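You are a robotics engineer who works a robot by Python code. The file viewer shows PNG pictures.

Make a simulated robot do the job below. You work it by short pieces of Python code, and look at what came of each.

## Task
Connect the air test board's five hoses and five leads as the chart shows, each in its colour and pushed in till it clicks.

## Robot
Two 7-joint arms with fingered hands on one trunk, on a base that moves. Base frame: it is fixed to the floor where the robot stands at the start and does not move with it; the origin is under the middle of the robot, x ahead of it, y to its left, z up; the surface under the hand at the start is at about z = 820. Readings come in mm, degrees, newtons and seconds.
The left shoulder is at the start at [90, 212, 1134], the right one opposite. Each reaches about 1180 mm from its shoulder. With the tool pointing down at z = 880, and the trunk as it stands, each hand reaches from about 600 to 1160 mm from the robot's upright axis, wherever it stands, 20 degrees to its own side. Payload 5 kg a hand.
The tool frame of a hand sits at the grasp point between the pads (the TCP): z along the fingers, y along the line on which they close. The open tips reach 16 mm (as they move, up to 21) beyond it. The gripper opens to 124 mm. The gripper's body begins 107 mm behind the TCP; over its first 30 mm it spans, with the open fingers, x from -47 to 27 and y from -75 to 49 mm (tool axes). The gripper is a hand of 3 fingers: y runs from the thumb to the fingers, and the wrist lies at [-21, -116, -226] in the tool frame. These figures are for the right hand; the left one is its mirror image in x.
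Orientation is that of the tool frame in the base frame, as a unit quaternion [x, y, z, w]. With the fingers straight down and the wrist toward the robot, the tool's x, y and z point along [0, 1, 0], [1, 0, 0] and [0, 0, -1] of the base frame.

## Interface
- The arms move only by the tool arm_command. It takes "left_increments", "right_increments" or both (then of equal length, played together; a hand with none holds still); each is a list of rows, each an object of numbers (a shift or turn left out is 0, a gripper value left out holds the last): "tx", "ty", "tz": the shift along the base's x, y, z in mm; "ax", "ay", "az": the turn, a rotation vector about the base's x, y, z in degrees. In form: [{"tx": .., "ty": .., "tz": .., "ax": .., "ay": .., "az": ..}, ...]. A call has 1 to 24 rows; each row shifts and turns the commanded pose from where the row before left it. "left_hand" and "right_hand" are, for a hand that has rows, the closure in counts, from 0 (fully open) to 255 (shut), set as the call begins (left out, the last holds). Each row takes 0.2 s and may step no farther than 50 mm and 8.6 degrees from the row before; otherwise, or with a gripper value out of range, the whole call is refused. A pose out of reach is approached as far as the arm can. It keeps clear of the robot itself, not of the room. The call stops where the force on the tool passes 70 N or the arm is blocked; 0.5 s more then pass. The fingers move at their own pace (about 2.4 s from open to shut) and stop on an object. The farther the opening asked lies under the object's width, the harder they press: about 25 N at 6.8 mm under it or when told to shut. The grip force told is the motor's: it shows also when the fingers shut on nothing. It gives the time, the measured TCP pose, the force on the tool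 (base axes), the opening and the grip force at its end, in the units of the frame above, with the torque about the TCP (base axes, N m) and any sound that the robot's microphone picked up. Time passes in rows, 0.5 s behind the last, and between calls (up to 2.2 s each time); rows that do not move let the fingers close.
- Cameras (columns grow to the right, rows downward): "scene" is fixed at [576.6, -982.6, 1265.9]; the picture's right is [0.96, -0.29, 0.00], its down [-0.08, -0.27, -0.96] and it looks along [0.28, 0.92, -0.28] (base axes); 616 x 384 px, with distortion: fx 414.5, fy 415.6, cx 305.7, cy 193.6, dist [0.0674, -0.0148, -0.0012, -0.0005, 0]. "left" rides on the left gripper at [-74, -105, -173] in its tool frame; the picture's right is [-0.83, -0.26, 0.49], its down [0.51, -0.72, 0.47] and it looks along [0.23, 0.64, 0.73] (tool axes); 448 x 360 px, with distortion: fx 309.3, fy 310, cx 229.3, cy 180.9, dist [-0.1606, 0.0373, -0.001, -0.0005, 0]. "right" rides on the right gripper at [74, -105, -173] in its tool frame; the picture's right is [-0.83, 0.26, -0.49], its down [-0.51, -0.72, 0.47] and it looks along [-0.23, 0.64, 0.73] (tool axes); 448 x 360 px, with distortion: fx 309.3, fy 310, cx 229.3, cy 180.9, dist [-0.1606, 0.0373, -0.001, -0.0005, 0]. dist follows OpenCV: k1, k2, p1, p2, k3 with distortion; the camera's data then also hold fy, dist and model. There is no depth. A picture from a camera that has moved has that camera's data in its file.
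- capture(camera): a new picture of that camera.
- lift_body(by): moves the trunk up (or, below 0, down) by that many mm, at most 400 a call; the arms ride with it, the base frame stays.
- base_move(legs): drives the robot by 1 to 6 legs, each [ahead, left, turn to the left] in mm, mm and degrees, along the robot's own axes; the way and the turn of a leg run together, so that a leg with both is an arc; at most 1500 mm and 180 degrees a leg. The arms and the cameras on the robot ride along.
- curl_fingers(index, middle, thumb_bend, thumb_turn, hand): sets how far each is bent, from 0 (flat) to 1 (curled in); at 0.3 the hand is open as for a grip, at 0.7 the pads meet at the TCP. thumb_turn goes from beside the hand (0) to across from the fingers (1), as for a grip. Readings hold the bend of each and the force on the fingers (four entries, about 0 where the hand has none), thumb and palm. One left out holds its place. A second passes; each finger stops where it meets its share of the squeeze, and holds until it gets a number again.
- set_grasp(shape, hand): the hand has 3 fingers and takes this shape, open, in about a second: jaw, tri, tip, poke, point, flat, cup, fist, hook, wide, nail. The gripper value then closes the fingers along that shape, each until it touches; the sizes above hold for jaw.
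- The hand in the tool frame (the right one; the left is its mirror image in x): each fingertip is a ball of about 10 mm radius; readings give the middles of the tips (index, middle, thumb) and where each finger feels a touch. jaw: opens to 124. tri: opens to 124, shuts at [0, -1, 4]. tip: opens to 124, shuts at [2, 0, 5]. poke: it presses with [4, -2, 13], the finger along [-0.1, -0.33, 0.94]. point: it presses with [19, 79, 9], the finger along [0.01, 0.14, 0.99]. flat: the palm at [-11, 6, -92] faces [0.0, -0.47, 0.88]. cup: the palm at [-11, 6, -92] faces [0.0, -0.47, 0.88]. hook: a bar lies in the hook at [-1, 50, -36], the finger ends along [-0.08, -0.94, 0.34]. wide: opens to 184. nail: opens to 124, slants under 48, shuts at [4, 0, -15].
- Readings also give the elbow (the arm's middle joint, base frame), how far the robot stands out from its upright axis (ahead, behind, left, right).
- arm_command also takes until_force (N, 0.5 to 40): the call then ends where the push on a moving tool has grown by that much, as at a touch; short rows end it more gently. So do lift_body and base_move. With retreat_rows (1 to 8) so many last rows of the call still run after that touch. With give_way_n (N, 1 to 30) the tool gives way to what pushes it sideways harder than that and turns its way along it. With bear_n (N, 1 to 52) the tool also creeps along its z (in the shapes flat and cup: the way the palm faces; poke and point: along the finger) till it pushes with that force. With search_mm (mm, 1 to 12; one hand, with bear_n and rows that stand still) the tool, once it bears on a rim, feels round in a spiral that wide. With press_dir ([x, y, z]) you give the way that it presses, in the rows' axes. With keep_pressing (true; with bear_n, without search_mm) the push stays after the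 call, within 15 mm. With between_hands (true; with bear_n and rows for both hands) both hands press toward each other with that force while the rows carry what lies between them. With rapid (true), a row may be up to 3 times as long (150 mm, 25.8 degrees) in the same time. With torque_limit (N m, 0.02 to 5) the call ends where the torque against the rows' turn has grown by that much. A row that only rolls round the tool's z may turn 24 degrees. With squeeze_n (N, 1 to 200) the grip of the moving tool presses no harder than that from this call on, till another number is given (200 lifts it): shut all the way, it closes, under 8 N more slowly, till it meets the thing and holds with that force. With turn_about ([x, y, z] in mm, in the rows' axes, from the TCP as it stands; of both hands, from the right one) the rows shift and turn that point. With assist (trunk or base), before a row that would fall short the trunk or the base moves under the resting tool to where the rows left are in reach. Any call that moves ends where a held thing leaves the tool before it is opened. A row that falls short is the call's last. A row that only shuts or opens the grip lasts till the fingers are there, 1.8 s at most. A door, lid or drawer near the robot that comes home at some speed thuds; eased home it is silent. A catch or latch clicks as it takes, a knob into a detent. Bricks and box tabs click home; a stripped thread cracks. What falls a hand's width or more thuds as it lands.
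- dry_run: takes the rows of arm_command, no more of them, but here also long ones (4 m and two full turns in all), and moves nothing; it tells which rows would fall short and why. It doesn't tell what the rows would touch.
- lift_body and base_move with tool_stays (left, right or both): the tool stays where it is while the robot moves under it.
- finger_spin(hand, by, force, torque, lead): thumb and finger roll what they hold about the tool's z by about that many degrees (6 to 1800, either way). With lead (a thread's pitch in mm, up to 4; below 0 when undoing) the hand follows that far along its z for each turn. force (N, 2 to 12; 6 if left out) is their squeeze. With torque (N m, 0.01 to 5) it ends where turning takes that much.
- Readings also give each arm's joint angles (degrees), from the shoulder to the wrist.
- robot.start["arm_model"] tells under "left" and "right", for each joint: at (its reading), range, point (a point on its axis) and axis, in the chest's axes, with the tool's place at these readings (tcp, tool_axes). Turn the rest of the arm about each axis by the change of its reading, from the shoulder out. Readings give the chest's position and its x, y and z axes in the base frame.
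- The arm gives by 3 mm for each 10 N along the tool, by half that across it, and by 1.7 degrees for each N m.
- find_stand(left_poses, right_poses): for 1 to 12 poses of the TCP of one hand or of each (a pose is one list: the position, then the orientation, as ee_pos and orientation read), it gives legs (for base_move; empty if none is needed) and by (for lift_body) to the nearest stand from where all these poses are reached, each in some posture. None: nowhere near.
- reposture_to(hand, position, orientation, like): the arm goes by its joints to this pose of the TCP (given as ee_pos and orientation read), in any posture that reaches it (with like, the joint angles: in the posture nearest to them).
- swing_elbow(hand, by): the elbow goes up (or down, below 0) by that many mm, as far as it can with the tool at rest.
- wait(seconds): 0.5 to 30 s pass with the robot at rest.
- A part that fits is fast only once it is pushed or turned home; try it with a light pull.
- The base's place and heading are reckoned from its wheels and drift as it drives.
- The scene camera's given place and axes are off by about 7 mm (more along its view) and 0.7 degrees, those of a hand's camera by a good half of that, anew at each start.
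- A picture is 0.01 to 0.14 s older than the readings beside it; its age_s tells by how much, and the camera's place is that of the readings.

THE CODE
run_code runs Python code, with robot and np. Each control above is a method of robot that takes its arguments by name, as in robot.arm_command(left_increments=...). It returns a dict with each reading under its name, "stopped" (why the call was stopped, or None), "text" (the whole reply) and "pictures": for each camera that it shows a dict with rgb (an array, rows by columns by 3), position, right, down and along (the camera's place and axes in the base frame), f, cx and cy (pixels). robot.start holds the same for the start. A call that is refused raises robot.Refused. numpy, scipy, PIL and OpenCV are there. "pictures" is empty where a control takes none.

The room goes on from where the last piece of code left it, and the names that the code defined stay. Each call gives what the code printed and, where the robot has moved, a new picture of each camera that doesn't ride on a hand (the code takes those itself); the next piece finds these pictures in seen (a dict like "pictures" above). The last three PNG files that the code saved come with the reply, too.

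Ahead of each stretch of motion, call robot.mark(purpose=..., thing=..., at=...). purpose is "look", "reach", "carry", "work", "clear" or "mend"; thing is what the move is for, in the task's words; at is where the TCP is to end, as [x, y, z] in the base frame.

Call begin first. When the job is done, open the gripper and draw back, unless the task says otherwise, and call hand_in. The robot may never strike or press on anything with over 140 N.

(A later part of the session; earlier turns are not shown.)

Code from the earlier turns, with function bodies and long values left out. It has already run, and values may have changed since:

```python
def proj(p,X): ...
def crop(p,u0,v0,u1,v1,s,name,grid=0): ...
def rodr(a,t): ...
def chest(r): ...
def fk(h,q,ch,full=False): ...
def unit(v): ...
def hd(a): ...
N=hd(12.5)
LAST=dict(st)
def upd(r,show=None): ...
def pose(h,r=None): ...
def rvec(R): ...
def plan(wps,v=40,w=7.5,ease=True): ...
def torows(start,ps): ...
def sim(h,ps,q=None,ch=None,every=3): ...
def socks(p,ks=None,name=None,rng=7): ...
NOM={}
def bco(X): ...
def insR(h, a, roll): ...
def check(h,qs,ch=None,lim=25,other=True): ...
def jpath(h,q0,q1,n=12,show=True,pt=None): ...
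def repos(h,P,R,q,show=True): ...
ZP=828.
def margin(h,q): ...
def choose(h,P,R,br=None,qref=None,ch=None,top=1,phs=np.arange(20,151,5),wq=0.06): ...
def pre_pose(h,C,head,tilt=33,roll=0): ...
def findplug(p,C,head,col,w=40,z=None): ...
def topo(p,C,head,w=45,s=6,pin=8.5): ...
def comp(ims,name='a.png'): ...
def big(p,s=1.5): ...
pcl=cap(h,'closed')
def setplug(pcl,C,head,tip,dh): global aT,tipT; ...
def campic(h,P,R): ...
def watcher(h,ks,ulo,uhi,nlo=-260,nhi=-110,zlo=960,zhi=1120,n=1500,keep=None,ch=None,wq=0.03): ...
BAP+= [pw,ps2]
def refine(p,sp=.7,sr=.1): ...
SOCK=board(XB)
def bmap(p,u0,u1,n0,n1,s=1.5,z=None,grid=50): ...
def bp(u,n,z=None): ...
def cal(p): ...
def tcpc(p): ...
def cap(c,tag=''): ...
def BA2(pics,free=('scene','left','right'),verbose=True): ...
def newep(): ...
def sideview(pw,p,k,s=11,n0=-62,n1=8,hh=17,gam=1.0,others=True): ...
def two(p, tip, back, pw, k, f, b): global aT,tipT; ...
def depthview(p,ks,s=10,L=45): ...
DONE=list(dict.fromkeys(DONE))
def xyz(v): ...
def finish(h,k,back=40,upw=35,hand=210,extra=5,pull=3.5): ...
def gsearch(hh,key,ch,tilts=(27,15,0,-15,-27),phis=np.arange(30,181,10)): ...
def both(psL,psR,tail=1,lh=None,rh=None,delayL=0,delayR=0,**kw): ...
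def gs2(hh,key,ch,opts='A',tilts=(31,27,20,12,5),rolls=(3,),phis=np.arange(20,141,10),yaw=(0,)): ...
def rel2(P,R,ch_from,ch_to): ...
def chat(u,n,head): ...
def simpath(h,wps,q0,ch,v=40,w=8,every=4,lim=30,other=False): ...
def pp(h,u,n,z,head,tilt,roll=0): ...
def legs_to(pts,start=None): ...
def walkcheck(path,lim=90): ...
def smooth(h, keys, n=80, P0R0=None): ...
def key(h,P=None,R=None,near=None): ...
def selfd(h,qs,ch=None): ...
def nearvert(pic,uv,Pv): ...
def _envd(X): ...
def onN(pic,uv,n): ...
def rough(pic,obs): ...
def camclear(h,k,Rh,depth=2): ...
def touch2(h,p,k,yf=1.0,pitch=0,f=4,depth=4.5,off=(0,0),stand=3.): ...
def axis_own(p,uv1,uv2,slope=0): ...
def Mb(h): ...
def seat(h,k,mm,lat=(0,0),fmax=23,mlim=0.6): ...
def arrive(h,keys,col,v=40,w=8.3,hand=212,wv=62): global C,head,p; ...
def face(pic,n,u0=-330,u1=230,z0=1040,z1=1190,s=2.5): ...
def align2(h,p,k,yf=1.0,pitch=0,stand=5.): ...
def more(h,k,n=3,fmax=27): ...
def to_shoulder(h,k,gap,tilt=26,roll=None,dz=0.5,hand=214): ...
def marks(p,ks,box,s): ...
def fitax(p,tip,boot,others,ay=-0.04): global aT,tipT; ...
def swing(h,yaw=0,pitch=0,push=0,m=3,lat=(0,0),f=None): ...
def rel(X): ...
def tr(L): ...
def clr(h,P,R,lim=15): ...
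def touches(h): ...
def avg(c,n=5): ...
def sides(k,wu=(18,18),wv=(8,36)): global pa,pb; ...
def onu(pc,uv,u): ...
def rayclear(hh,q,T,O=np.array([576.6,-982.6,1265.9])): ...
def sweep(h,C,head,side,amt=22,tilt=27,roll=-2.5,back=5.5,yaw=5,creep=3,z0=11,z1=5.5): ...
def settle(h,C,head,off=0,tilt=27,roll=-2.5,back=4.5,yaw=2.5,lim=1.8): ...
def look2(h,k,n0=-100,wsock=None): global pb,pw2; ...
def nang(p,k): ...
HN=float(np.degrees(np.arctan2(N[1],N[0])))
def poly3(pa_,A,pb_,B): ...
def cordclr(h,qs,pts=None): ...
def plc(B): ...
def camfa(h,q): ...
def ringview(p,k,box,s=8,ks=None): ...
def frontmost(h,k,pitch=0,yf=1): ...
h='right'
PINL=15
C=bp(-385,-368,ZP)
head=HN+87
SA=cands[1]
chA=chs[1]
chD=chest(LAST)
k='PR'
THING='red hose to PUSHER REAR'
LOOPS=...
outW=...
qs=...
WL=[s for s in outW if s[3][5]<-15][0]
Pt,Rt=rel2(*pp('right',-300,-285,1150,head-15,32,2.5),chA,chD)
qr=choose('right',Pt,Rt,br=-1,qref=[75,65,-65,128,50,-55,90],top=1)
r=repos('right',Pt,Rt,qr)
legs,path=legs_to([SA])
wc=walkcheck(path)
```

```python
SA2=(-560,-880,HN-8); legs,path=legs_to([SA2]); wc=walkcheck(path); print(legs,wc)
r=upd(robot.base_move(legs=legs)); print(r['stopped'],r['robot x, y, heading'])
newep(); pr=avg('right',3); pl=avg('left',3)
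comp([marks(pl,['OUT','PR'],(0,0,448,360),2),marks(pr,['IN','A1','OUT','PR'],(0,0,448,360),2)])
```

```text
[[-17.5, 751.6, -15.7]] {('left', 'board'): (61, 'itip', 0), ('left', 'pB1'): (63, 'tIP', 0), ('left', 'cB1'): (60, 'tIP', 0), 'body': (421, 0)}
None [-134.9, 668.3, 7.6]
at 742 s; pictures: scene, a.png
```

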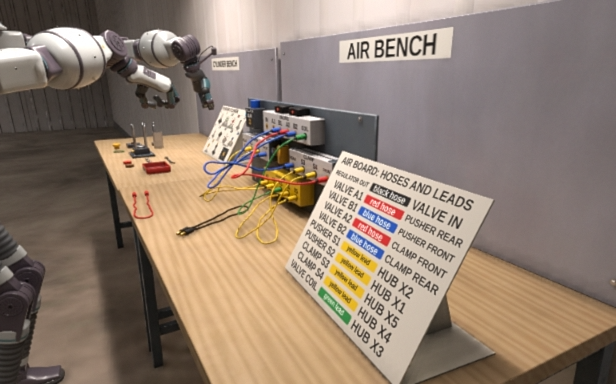

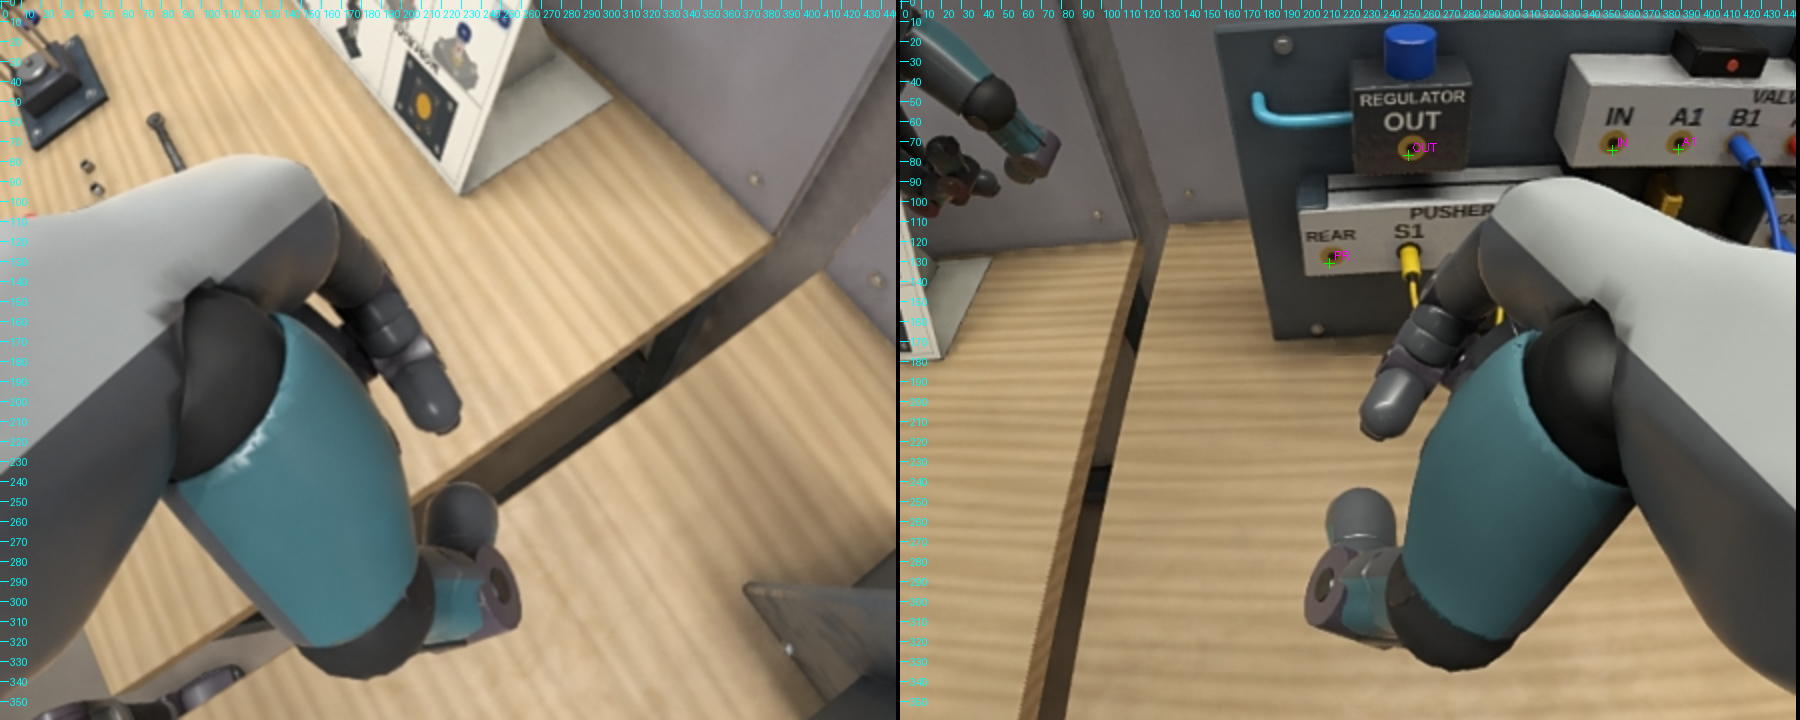

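```python
rough(pr,{'OUT':(255.3,73.7),'PR':(215.3,127.5),'IN':(355.7,70.7),'A1':(391.3,70.7)})
print(list(socks(pr,['IN','A1','OUT','PR'],rng=5))); BAP.append(pr); BA2(BAP,free=())
HN=float(np.degrees(np.arctan2(N[1],N[0]))); print(HN,bco(np.r_[LAST['robot x, y, heading'][:2],0]))
ch=chest(LAST); PWl,RWl=rel2(WL[1],WL[2],chA,ch); PWl=PWl+15*N; print(bco(PWl).round(),bco(PWl+RWl@NOM['left'][0]).round(),proj(campic('left',PWl,RWl),[SOCK['PR'],SOCK['A1']]).round())
Pl,Rl=pose('left'); print('angle',np.linalg.norm(rvec(RWl@Rl.T)))
ql=simpath('left',[(PWl,RWl)],np.array(LAST['left_joint angles']),ch,40,8,lim=60,every=3,other=False)
C=bp(-385,-367,ZP); head=HN+86
k0=key(h,near=head); kf=key(h,*pre_pose(h,C,head,28,2.5),near=head); print(k0,kf)
wr=smooth(h,[k0,kf]); qs=simpath(h,wr,np.array(LAST[h+'_joint angles']),ch,40,8.3,lim=60,every=3,other=False)
```

```text
rough [ 9.  -1.6 -0.3] 2.3
['IN', 'A1', 'OUT', 'PR']
cost 52.7 450 {0: [869.14, 333.95, 12.67, 881.77], 1: [871.47, 329.3, 12.94, 883.02], 3: [860.87, 350.67, 13.11, 882.28], 4: [847.0, 364.73, 15.19, 883.0], 5: [853.88, 374.74, 14.74, 881.96], 6: [853.07, 371.14, 15.35, 881.3], 7: [862.11, 370.37, 15.74, 882.84]} sd [1.03 0.91 0.18 0.63]
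[[-2.96  3.62  5.99  0.31  0.23 -0.15]
 [ 2.23  2.02 -3.81 -0.06  0.01  0.43]] [0.01 0.01 0.01 0.01 0.01 0.01]
15.740596659113363 [[-557.23100052 -878.79482643    0.        ]]
[[-525. -220. 1050.]] [[-732. -179. 1004.]] [[436. 210.]
 [370. 249.]]
angle 114.6157762734159
   0 [-526.  -66. 1119.] [105.  30. -89.  88.  72. -96. 151.] m 19 elb [-907. -355. 1337.]
   3 [-532.  -96. 1105.] [ 98.  37. -80.  92.  83. -87. 156.] m 16 elb [-966. -380. 1294.]
   6 [-536. -128. 1090.] [ 89.  45. -73.  96.  95. -75. 158.] m 14 elb [-1020.  -418.  1246.]
   9 [-539. -160. 1073.] [ 78.  50. -66. 100. 108. -62. 157.] m 15 elb [-1063.  -467.  1196.]
   12 [-540. -194. 1056.] [ 63.  53. -59. 103. 124. -48. 150.] m 22 elb [-1089.  -521.  1142.]
   15 [-539. -222. 1043.] [ 48.  52. -50. 105. 139. -41. 139.] m 25 elb [-1092.  -573.  1085.]
  min m 13 {}
(np.float64(-298.2), np.float64(-304.8), np.float64(1150.2), np.float64(87.5), np.float64(32.3), np.float64(2.6)) (np.float64(-338.6), np.float64(-370.2), np.float64(886.0), np.float64(101.7), np.float64(28.0), np.float64(2.5))
   0 [-301. -310. 1129.] [ 72.  68. -58. 131.  56. -60.  85.] m 13 elb [ 112. -754. 1241.]
   3 [-319. -338. 1016.] [ 63.  68. -63. 131.  46. -51.  82.] m 13 elb [ 108. -771. 1208.]
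   6 [-336. -366.  903.] [ 55.  65. -69. 126.  36. -43.  78.] m 18 elb [  95. -777. 1167.]
   7 [-339. -370.  886.] [ 54.  65. -69. 125.  34. -41.  77.] m 19 elb [  93. -778. 1161.]
  min m 12 {}
at 742 s; pictures: none, as the robot has not moved
```

```python
cw=PWl+RWl@NOM['left'][0]; dn=RWl@NOM['left'][1][:,1]; R2=rodr(dn,np.radians(6))@RWl; P2=cw-R2@NOM['left'][0]; print(bco(P2).round(),proj(campic('left',P2,R2),[SOCK['PR'],SOCK['PR']-80*N,SOCK['A1'],SOCK['A1']-80*N]).round().tolist())
ql=simpath('left',[(P2,R2)],np.array(LAST['left_joint angles']),ch,40,8.3,lim=60,every=8,other=False)
psL=plan([pose('left'),(P2,R2)],40,8.3); psR=plan([pose(h)]+wr,26,8.3)
t=robot.dry_run(left_increments=torows(pose('left'),psL))['text']; print(t[:40],len(psL),len(psR))
if t.startswith('every') and min(margin('left',q) for q in ql)>5:
    robot.mark(purpose='reach',thing=THING,at=list(map(float,C)))
    r=both(psL,psR,tail=2,rh=212,delayR=max(0,len(psL)-len(psR)))
    p=cap(h,'pre'); f=findplug(p,C,head,'r'); print(f)
    if f: C,head=f[0],f[1]; print('board',bco(C).round(1))
    comp([big(p,1.5),topo(p,C,head,w=62,s=5,pin=PINL)]); pw2=avg('left',3); comp([big(pw2,1.5)],'b.png')
```

```text
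[[-521. -198. 1045.]] [[398.0, 209.0], [341.0, 196.0], [335.0, 247.0], [300.0, 239.0]]
   0 [-526.  -65. 1118.] [105.  30. -89.  89.  72. -96. 151.] m 19 elb [-908. -355. 1337.]
   8 [-536. -144. 1072.] [ 79.  50. -67. 100. 102. -60. 161.] m 11 elb [-1057.  -460.  1201.]
   14 [-534. -202. 1038.] [ 48.  51. -49. 106. 134. -35. 144.] m 28 elb [-1087.  -572.  1079.]
  min m 10 {}
every row is in reach
left fingertips at 15 12
t 745.8 stop None P [529.6, 815.0, 1044.3] F [-0.2, 1.3, -1.0] M [-0.02, -0.02, 0.03] open 23.7 grip 0.0
   q [47.5, 50.9, -48.7, 106.4, 132.3, -34.7, 145.3] elb [17.2, 1258.8, 1076.9] tips [[-4.6, 20.8, -15.2], [12.7, -3.7, -57.4], [-3.8, -21.9, -15.7]] ff [0.0, 0.0, 0.0, 0.0, 0.1, 0.0]
    ["left joints allow a turn about the tool's z of: [30.0, -60.0]", "right joints allow a turn about the tool's z of: [120.0, -30.0]"]
t 745.8 stop None P [415.4, 598.5, 871.8] F [-0.1, 0.3, 0.5] M [-0.01, -0.01, 0.0] open 22.1 grip 0.0
   q [53.3, 64.8, -68.8, 125.3, 34.6, -41.4, 76.7] elb [137.1, 69.0, 1158.8] tips [[4.6, 20.4, -14.3], [-13.5, -3.4, -57.2], [3.9, -21.1, -16.0]] ff [0.1, 0.0, 0.1, 0.0, 0.1, 0.1]
    ["left joints allow a turn about the tool's z of: [30.0, -60.0]", "right joints allow a turn about the tool's z of: [120.0, -30.0]"]
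(array([401.32214839, 636.87173078, 828.        ]), np.float64(98.72819901682792), np.float64(31.192342493171846), np.float64(16.54931783193547))
board [[-381.5 -371.2  828. ]]
at 746 s; pictures: scene, a.png, b.png
```

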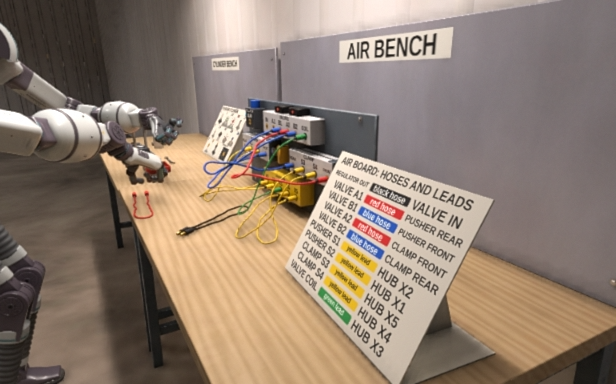

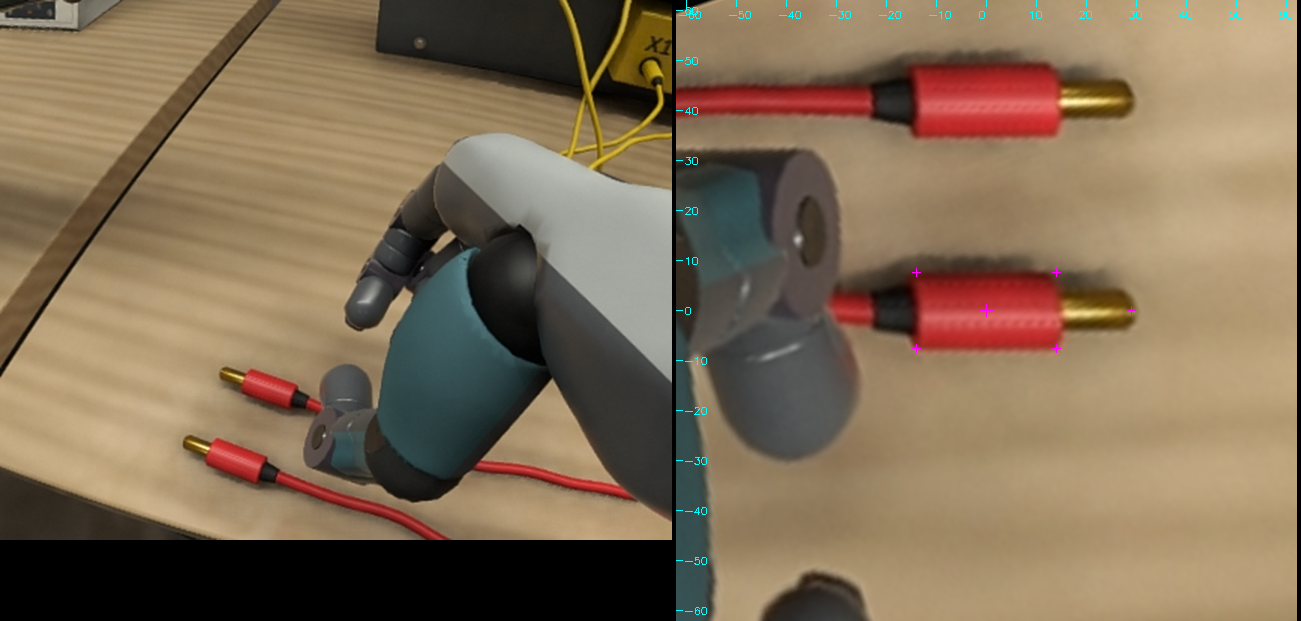

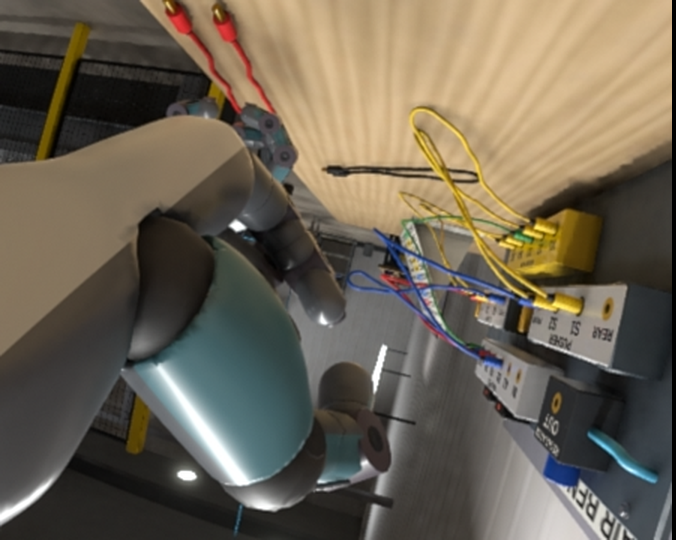

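```python
C2=sweep(h,C,head,-1,23,tilt=28,roll=2.5,yaw=6,creep=2,back=4.5)
```

```text
[ 0.3 23.2  6.1] [-0.7, 0.0, 0.6] [0.0, 0.0, 0.1, 0.0, 0.0, 0.0]
at 749 s; pictures: scene, a.png
```

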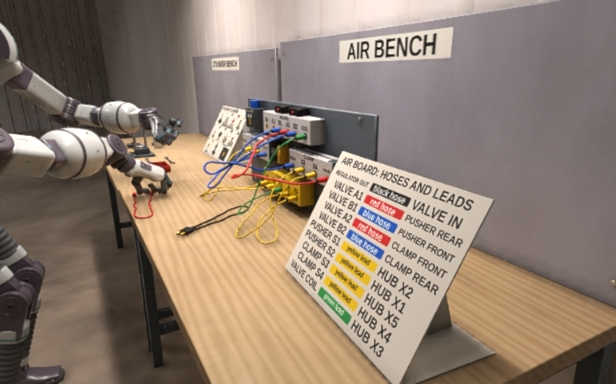

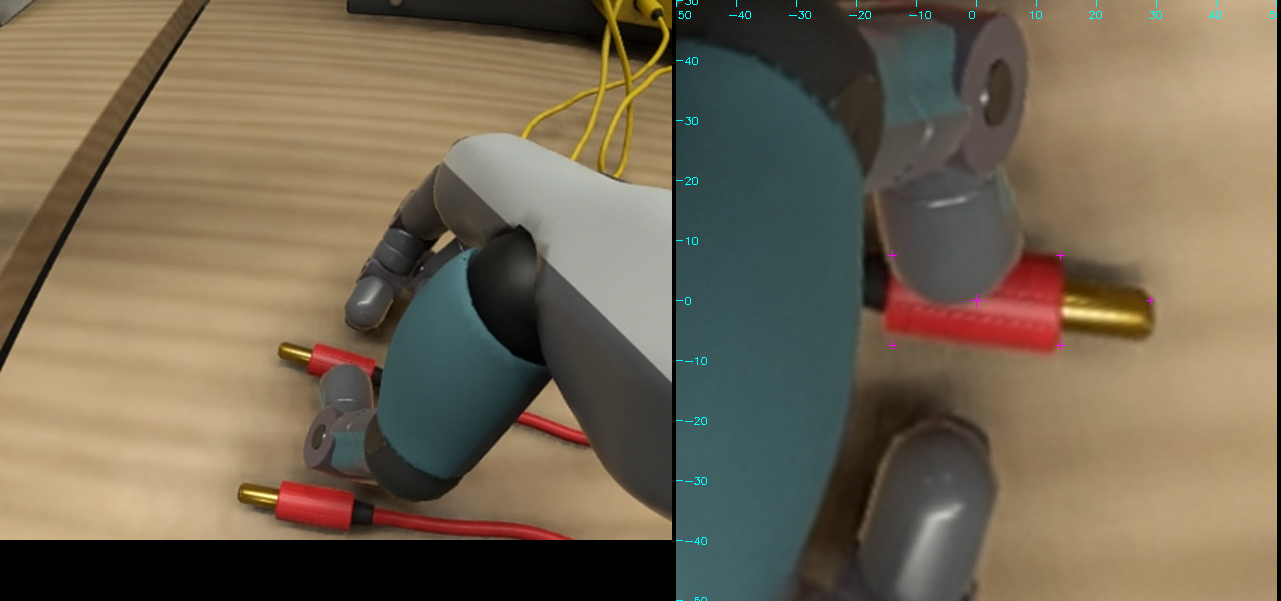

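```python
C=C2-0.3*hd(head)+1.0*hd(head+90); head-=6
p=settle(h,C,head,off=-1.0,tilt=28,roll=2.5,back=5.0)
```

```text
down [-0.3  0.8 -0.6] [1.3, 0.4, 4.7] [4.3, 0.0, 0.1, 0.0, 0.4, 0.0]
closed: dz -1.4 open 9.5 grip 12.1
lifted: open 7.2 grip 11.0 None
at 754 s; pictures: scene, a.png
```

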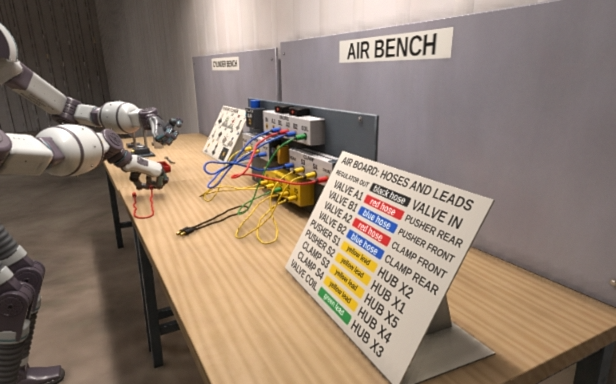

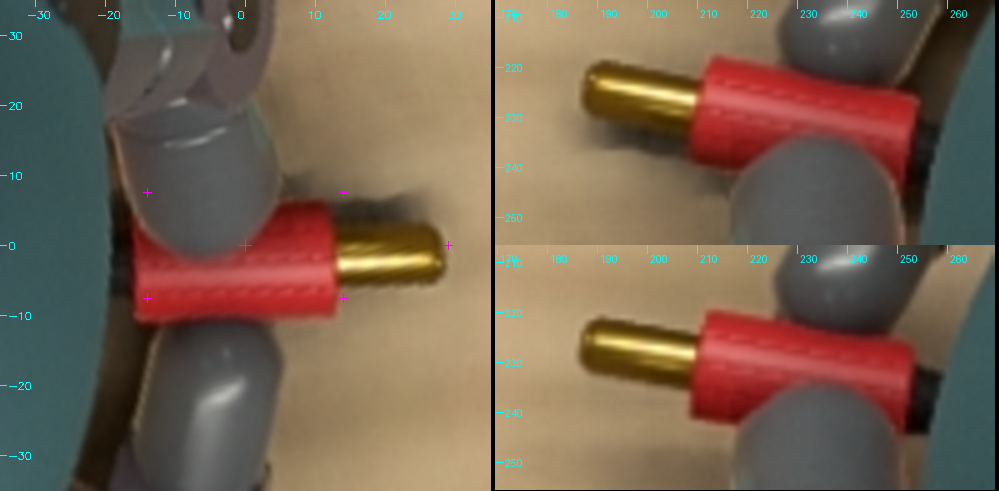

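```python
setplug(pcl,C,head,(28.5,-1.0),1.5)
tipT=np.array([36,-2.5,-1.]); aT=unit(np.array([0.95,-0.02,0.31]))
R=insR(h,aT,-4); P=SOCK[k]-20*N-R@tipT; kf=key(h,P,R,near=HN); k0=key(h,near=head); print(k0,kf,clr(h,P+39*N,R,30))
keys=[k0,(-358,-330,915,head-10,35,1),(-325,-265,985,head-34,40,-1),(-312,-160,1010,kf[3]+14,kf[4]+14,-3),(-315,-75,kf[2]+5,kf[3],kf[4]+2,kf[5]),kf]
wl=smooth(h,keys); qs=simpath(h,wl,np.array(LAST[h+'_joint angles']),chest(LAST),26,6,lim=45,every=3,other=True); print(cordclr(h,qs))
psR=plan([pose(h)]+wl,26,6); rowsR=torows(pose(h),psR); print(len(rowsR))
robot.mark(purpose='carry',thing=THING,at=list(map(float,P)))
r=upd(robot.arm_command(right_increments=rowsR[:11]),h)
pw=cap('left','w'); pb=cap('scene'); comp([big(pw,1.4),bmap(pb,-560,-40,-500,-150,s=1.4)])
```

```text
tipT [33.6 -4.6  2.1] aT [ 0.881 -0.067  0.469] px [[187.  223.6]]
(np.float64(-374.6), np.float64(-354.8), np.float64(854.1), np.float64(90.4), np.float64(27.9), np.float64(2.3)) (np.float64(-315.4), np.float64(-55.1), np.float64(986.1), np.float64(14.6), np.float64(18.2), np.float64(-4.0)) {'board': (4, 'itip'), 'pS1': (15, 'iDIP'), 'cS1': (19, 'mPIP')}
   0 [-372. -351.  867.] [ 46.  57. -64. 125.  19. -52.  94.] m 19 elb [  58. -768. 1098.]
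   3 [-351. -320.  932.] [ 45.  58. -58. 128.  17. -55. 105.] m 16 elb [  64. -773. 1105.]
   6 [-328. -275.  979.] [ 46.  53. -53. 129.  10. -70. 116.] m 15 elb [  42. -749. 1081.]
   9 [-317. -222. 1001.] [ 51.  42. -52. 123.   5. -90. 121.] m 21 elb [ -13. -682. 1048.]
   12 [-312. -160. 1010.] [  59.   30.  -53.  111.    2. -107.  122.] m 8 elb [ -84. -599. 1042.]
   15 [-314.  -92.  996.] [  66.   19.  -53.   89.    2. -116.  122.] m -1 elb [-165. -523. 1063.]
   17 [-315.  -55.  986.] [  70.   15.  -53.   79.    3. -114.  120.] m 1 elb [-193. -496. 1081.]
  min m -1 {('cS1', 'iDIP'): (21, 17), ('pS1', 'iDIP'): (24, 17), ('pS1', 'iPIP'): (31, 17), ('cS1', 'itip'): (40, 17), ('cS1', 'iPIP'): (29, 17), ('cS1', 'mPIP'): (28, 17), ('board', 'itip'): (44, 17), ('board', 'iDIP'): (44, 17), ('board', 'cam'): (41, 17), ('pS1', 'itip'): (40, 17), ('pS1', 'mPIP'): (41, 17)}
(28, 'iDIP', [-251.0, -39.0, 975.0], 17)
18
t 756.3 stop None P [589.4, 618.8, 990.6] F [-0.1, -0.4, -0.5] M [0.03, 0.02, 0.04] open 6.4 grip 13.6
   q [53.2, 38.3, -52.1, 119.9, 3.4, -95.9, 121.5] elb [222.3, 227.3, 1041.1] tips [[5.8, 12.0, -14.9], [-12.9, -3.0, -71.3], [2.7, -14.6, -16.3]] ff [22.0, 0.1, 0.1, 0.0, 20.0, 0.1]
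    ["right joints allow a turn about the tool's z of: [50.0, -360.0]"]
at 757 s; pictures: scene, a.png
```

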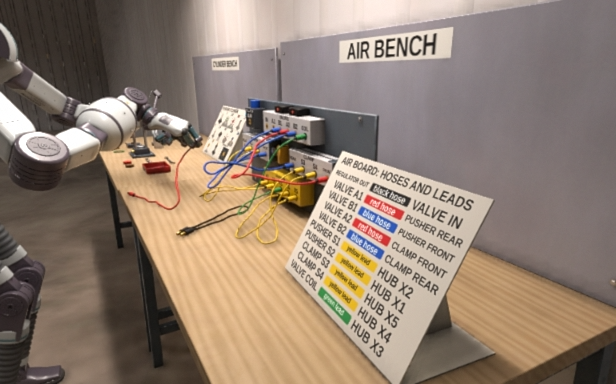

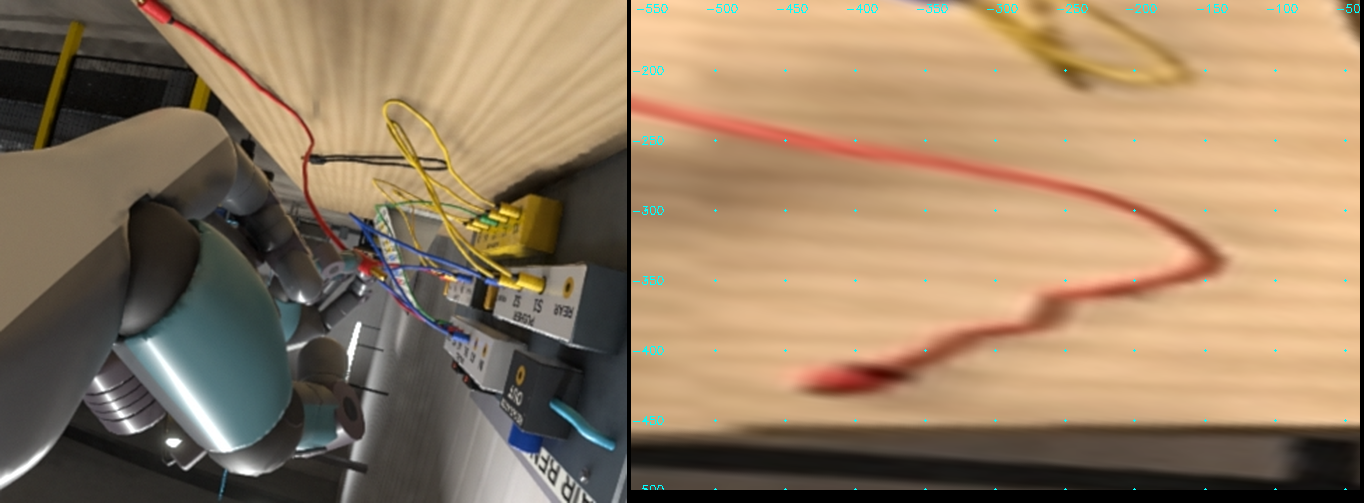

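```python
r=upd(robot.swing_elbow(hand='right',by=230),'right')
qs=sim(h,psR[11:],np.array(LAST[h+'_joint angles']),chest(LAST),every=0); print(qs[-1].round(),min(margin(h,q) for q in qs).round(),check(h,qs,lim=20))
r=upd(robot.arm_command(right_increments=rowsR[11:]+[{'tx':0.}]*2),h)
look2(h,k,wsock=['IN','OUT','A1','PR'])
```

```text
t 759.3 stop None P [589.3, 618.8, 990.6] F [0.0, -0.6, -0.1] M [-0.01, 0.02, 0.02] open 5.5 grip 11.0
   q [95.2, 45.5, -102.6, 119.9, 22.1, -88.2, 154.6] elb [324.8, 197.0, 1266.1] tips [[6.0, 12.2, -14.0], [-12.0, -3.1, -71.7], [3.6, -15.2, -16.2]] ff [13.4, 0.0, 0.0, 0.1, 12.8, 0.0]
Traceback (most recent call last):
  File "code359", line 2, in <module>
    qs=sim(h,psR[11:],np.array(LAST[h+'_joint angles']),chest(LAST),every=0); print(qs[-1].round(),min(margin(h,q) for q in qs).round(),check(h,qs,lim=20))
                                                                                                   ^^^^^^^^^^^^^^^^^^^^^^^^^^^^^^^^^^
AttributeError: 'float' object has no attribute 'round'
at 759 s; pictures: scene
```

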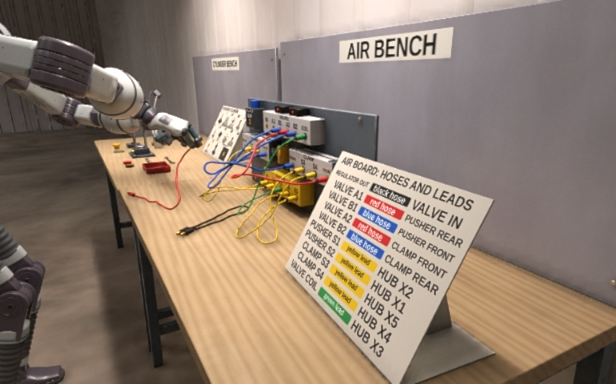

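```python
print(qs[-1].round(),round(min(margin(h,q) for q in qs)),check(h,qs,lim=20))
if min(margin(h,q) for q in qs)>3:
    r=upd(robot.arm_command(right_increments=rowsR[11:]+[{'tx':0.}]*2),h)
    look2(h,k,wsock=['IN','OUT','A1','PR'])
```

```text
[  96.   22.  -96.   79.   45. -102.  147.] 11 {}
t 761.7 stop None P [724.9, 656.1, 969.7] F [0.0, -1.1, 0.2] M [0.03, 0.05, 0.04] open 5.0 grip 11.4
   q [95.9, 21.9, -96.1, 79.1, 44.8, -101.9, 146.7] elb [394.9, 375.5, 1260.1] tips [[6.0, 12.2, -14.0], [-12.0, -3.1, -71.7], [3.6, -15.2, -16.2]] ff [11.0, 0.0, 0.0, 0.0, 11.4, 0.1]
    ["right joints allow a turn about the tool's z of: [40.0, -140.0]"]
watcher ['OUT', 'PR'] [ 0.7  0.5  0.   0.  -0.  -0. ]
socks [] [0. 0. 0. 0. 0. 0.]
err u,n,z [ -0.4 -20.9  -0.6] axis [-0.  1.  0.] tip px [[186.9 217.6]]
contacts [[7.2, -54.8, -3.4], [-6.8, -55.4, -2.7]] [  0.2 -55.1  -3.1]
at 762 s; pictures: scene, a.png, b.png
```

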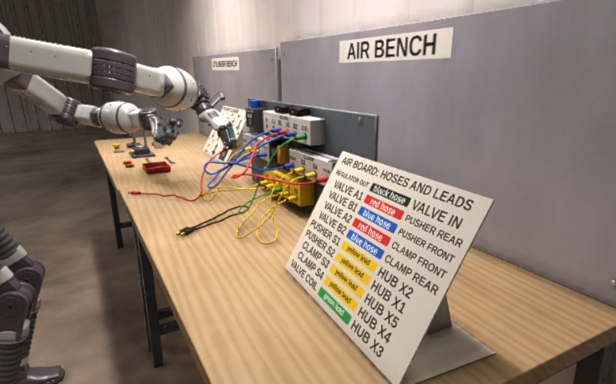

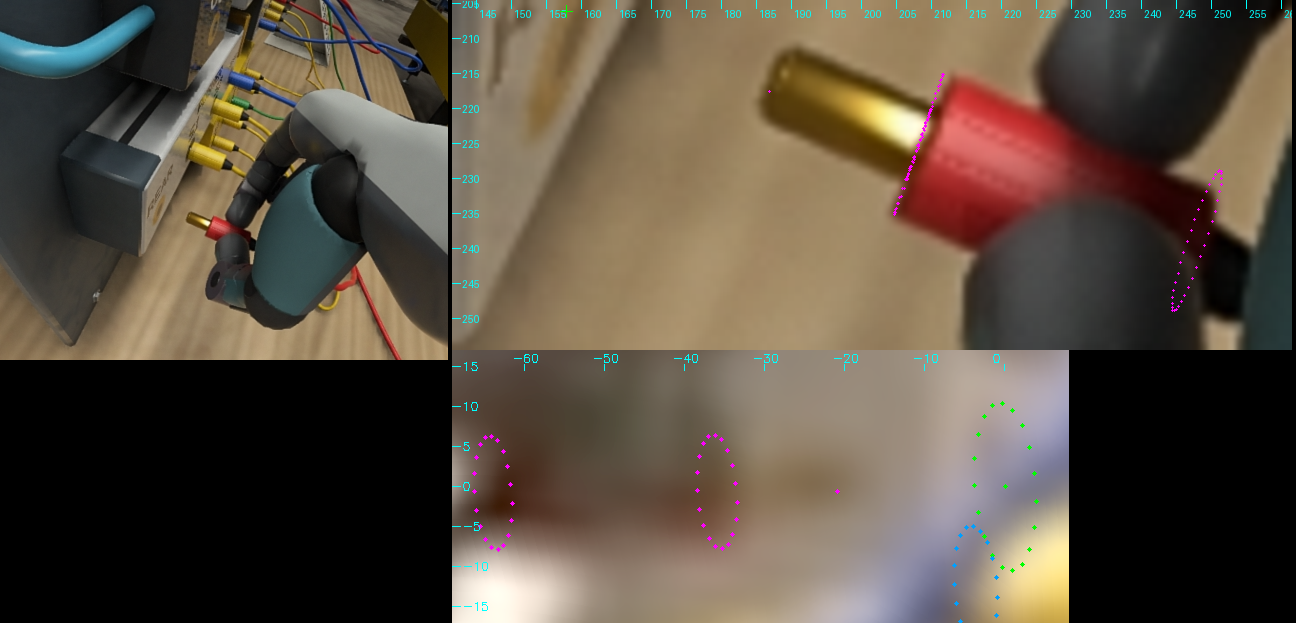

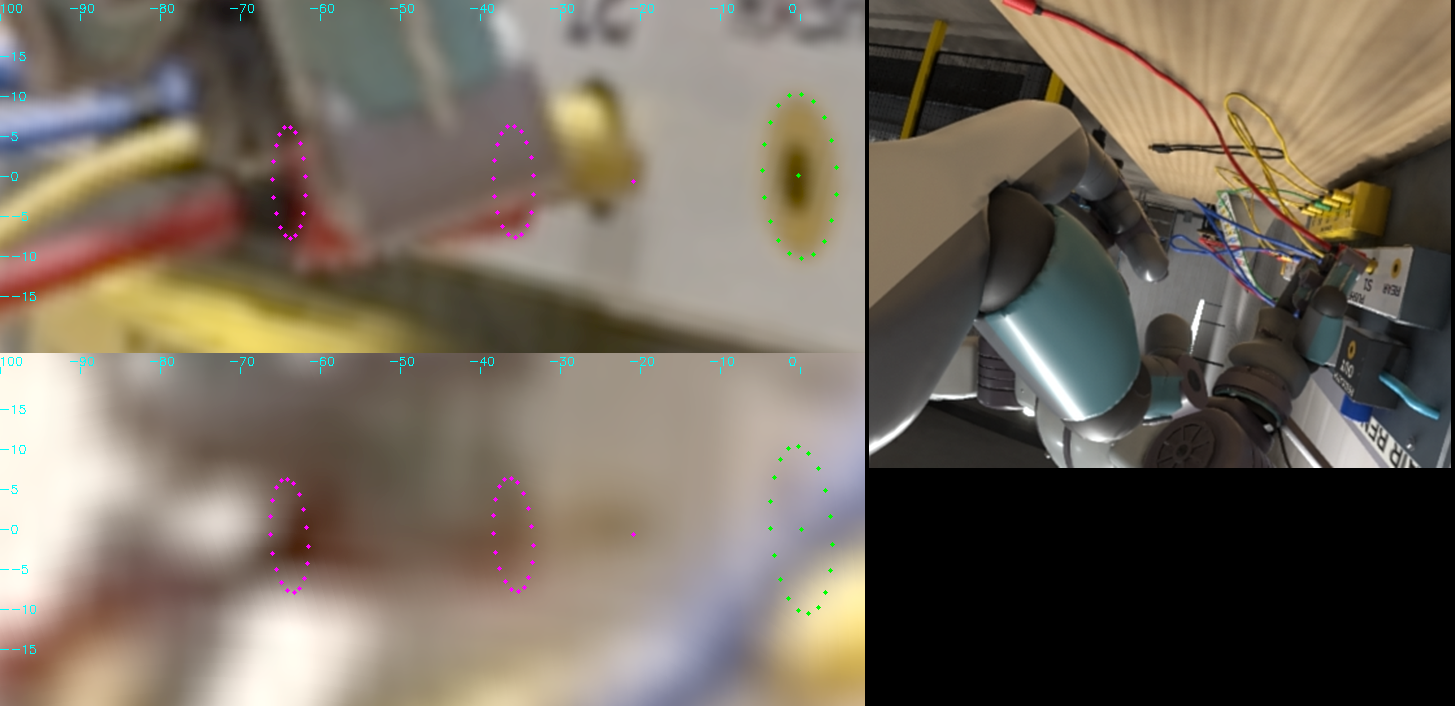

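```python
two(p,(186,216),(252.5,243.5),pw2,k,(-20,1.0),(-68,-4.2))
print(proj(cal(p),[SOCK[k]]).round(1)); comp([ringview(p,k,(135,175,200,235),10)])
```

```text
tipT [37.3 -2.6 -2.3] aT [ 0.978 -0.015  0.21 ] axis [-0.003  0.994  0.108] err [ -0.6 -20.1   1. ]
[[157.9 206.2]]
at 762 s; pictures: a.png
```

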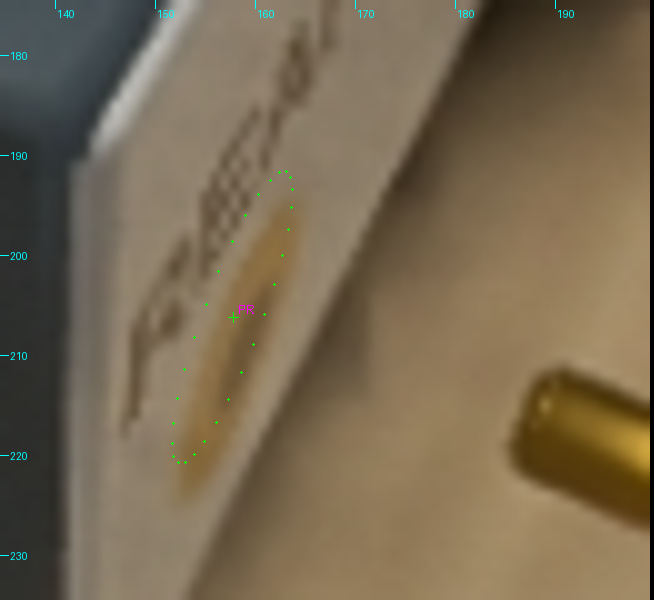

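```python
p['so']={'PR':np.array([158.8,209.4])}; refine(p,1.5,.1); print(p['dd'].round(1)); 
two(p,(186,216),(252.5,243.5),pw2,k,(-20,1.0),(-68,-4.2))
print(frontmost(h,k,3,1))
r=touch2(h,p,k,1,3,f=4.5,depth=10)
p=cap(h,'touch'); print(r['right_opening'],r['right_fingertips'],r['right_joint angles']); pw3=avg('left',3); pw3['dd']=pw2['dd']; nang(p,k)
comp([crop(p,155,190,265,260,6,'tmp.jpg',5),sideview(pw3,p,k,s=8,n0=-70,gam=.6,others=False,hh=22)])
```

```text
[-0.6 -2.  -0.  -0.   0.  -0. ]
tipT [37.  -1.8 -1.1] aT [ 0.978 -0.015  0.21 ] axis [-0.003  0.994  0.108] err [  1.6 -18.7   1.1]
[('itip', [-302.0, -15.0, 988.0], -5), ('iDIP', [-281.0, -16.0, 996.0], -5), ('iPIP', [-261.0, -20.0, 1022.0], -8), ('iMCP', [-285.0, -32.0, 1066.0], -16), ('ttip', [-330.0, -18.0, 987.0], -7), ('tIP', [-354.0, -20.0, 993.0], -8), ('tMP', [-369.0, -32.0, 1028.0], -16), ('tbase', [-360.0, -42.0, 1065.0], -18), ('body', [-382.0, -34.0, 1089.0], -19), ('body', [-337.0, -35.0, 1092.0], -19), ('body', [-288.0, -36.0, 1095.0], -20), ('cam', [-430.0, 11.0, 1151.0], 39)]
touch stopped in row 13 (r [-1.4  8.  -1.5] [-1.5  2.1 -0.1] grip 22.3 []
4.9 [[6.0, 12.2, -14.0], [-12.7, -3.2, -70.7], [3.6, -15.2, -16.2]] [96.0, 18.6, -95.2, 71.4, 45.9, -101.0, 141.4]
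N in picture 20.4 [195.9 218.5] [244.8 236.8]
at 765 s; pictures: scene, a.png
```

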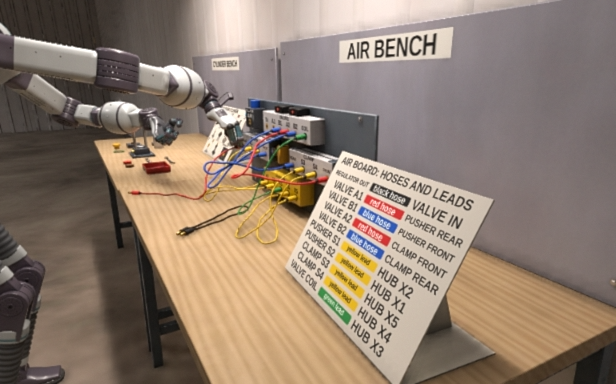

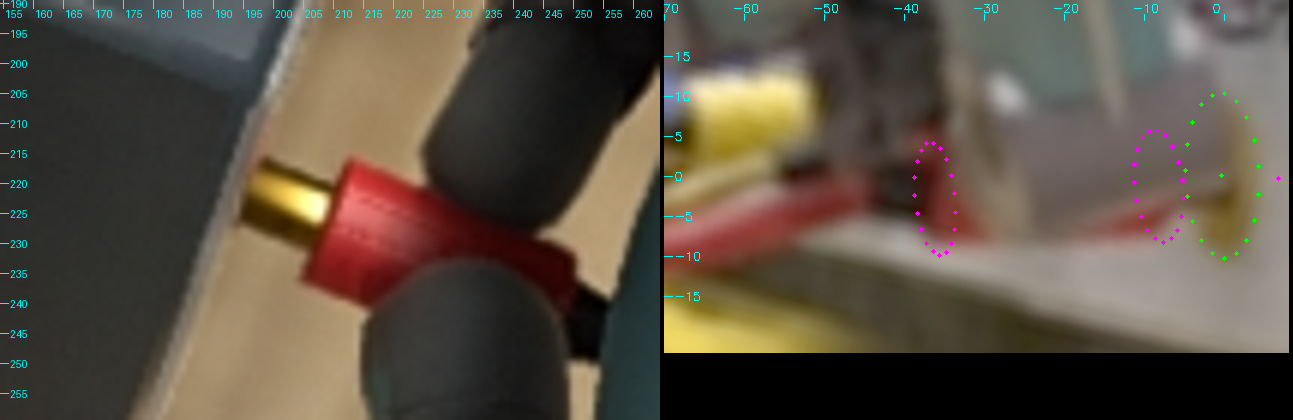

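```python
ok=seat(h,k,7.5,lat=(-0.5,0)); print(ok,LAST['right_opening'],LAST['right_fingertips'])
p=cap(h,'seat'); pw3=avg('left',3); pw3['dd']=pw2['dd']
comp([crop(p,155,190,265,260,6,'tmp.jpg',5),sideview(pw3,p,k,s=8,n0=-70,gam=.6,others=False,hh=22)]); P,R=tcpc(p); T_=touches(h); print([rel(P+R@t) for t in T_])
```

```text
seat [-2.9 11.9 -0.2] [-1.2 -4.6  0.5] [ 0.1  -0.05  0.06] grip 24.8 [] None
seat [-1.6 13.5 -0.1] [ -1.  -10.5   1.6] [0.1  0.   0.03] grip 25.0 [] None
False 4.5 [[6.0, 12.2, -14.0], [-12.7, -3.2, -70.7], [3.2, -14.8, -16.1]]
[array([  6.9, -21.7,  -1.7]), array([ -7.1, -23.9,  -3. ])]
at 767 s; pictures: scene, a.png
```

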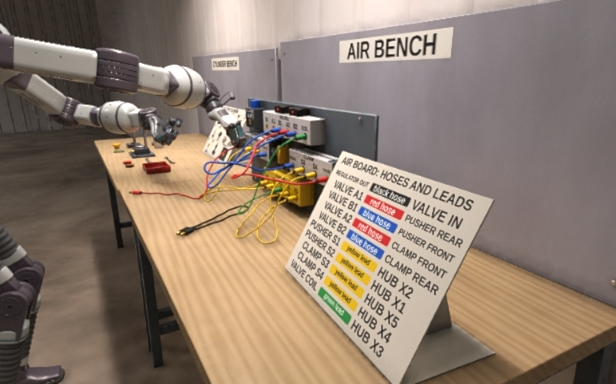

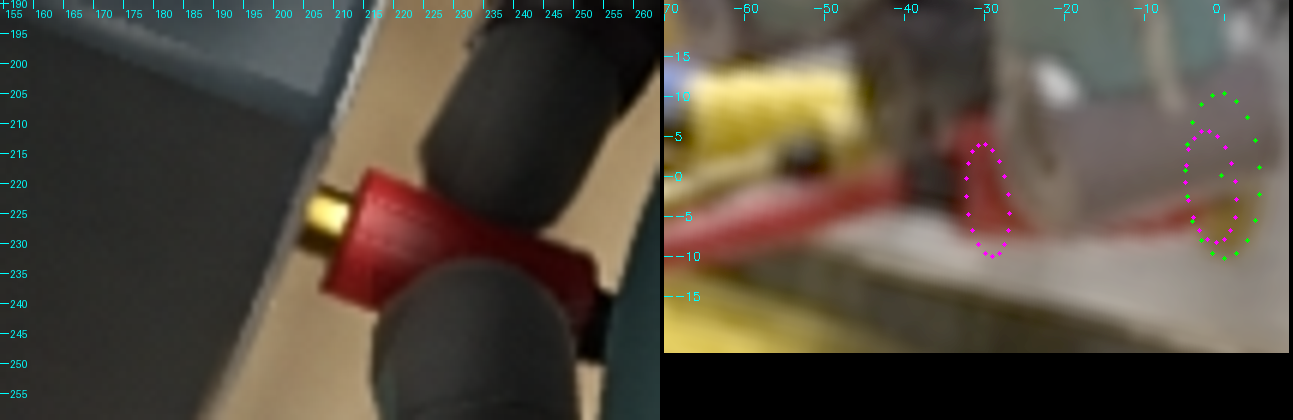

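```python
ok=more(h,k,3,22); print(ok)
p=cap(h,'seat'); pw3=avg('left',3); pw3['dd']=pw2['dd']
comp([crop(p,155,190,265,260,6,'tmp.jpg',5),sideview(pw3,p,k,s=8,n0=-70,gam=.6,others=False,hh=22)]); P,R=tcpc(p); T_=touches(h); print([rel(P+R@t) for t in T_],LAST['right_fingertips'])
```

```text
[-1.7 18.1  1.8] [ -1.1 -10.5   0.2] [ 0.11 -0.02  0.03] grip 25.0 open 4.5 [] None
[-2.  18.9  1.9] [  1.2 -12.3   0.5] [0.1  0.   0.01] grip 25.1 open 4.5 ['heard: snap'] None
True
[array([  6.2, -15.6,   0.2]), array([ -6.5, -17.4,  -0.7])] [[6.0, 12.2, -14.0], [-12.7, -3.2, -70.7], [3.2, -14.8, -16.1]]
at 769 s; pictures: scene, a.png
```

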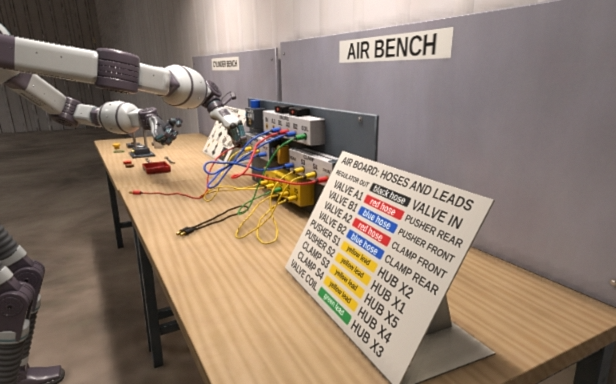

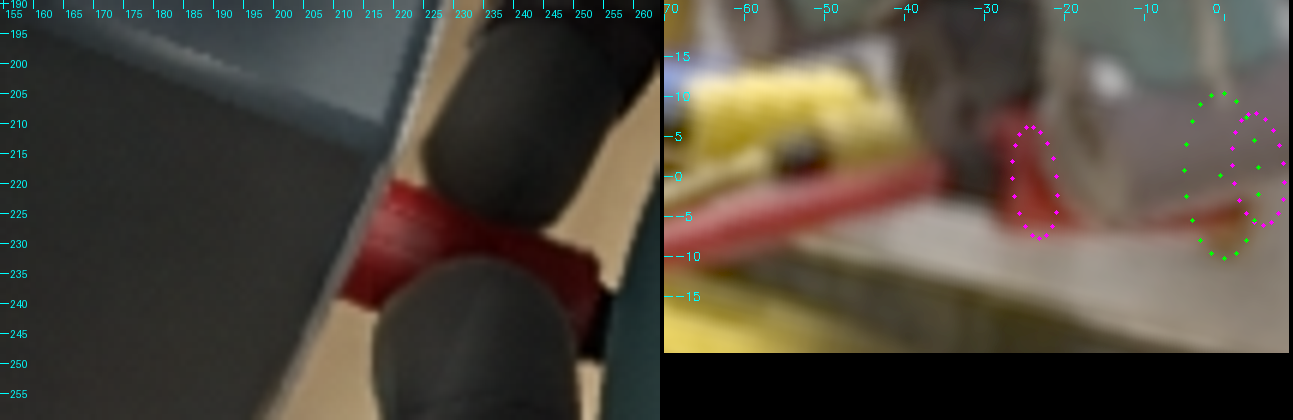

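```python
print(finish(h,k,back=40,upw=35,extra=0,pull=5)); print(DONE)
p=cap(h,'after'); pw=avg('left',3); pw['dd']=pw2['dd']; pb=avg('scene')
comp([bmap(pw,-560,-150,-480,-150,s=1.7),bmap(pb,-560,-150,-480,-150,s=1.7)])
```

```text
pull [-0.3  5.9 -0.5] [] 24.8
t 772.4 stop None P [711.9, 658.6, 1007.1] F [-0.4, -0.1, -0.6] M [-0.01, 0.02, 0.0] open 23.9 grip 0.0
   q [97.4, 22.2, -93.6, 80.9, 47.1, -106.8, 143.9] elb [395.8, 378.1, 1272.8] tips [[5.2, 21.2, -14.3], [-12.4, -3.9, -56.2], [2.7, -21.7, -16.6]] ff [0.0, 0.0, 0.0, 0.0, 0.0, 0.0]
    ["right joints allow a turn about the tool's z of: [40.0, -130.0]"]
True
['X1', 'S2', 'X2', 'S1', 'X3', 'X4', 'X5', 'CR', 'B2', 'S3', 'S4', 'COIL', 'CF', 'A2', 'PF', 'B1', 'PR']
at 772 s; pictures: scene, a.png
```

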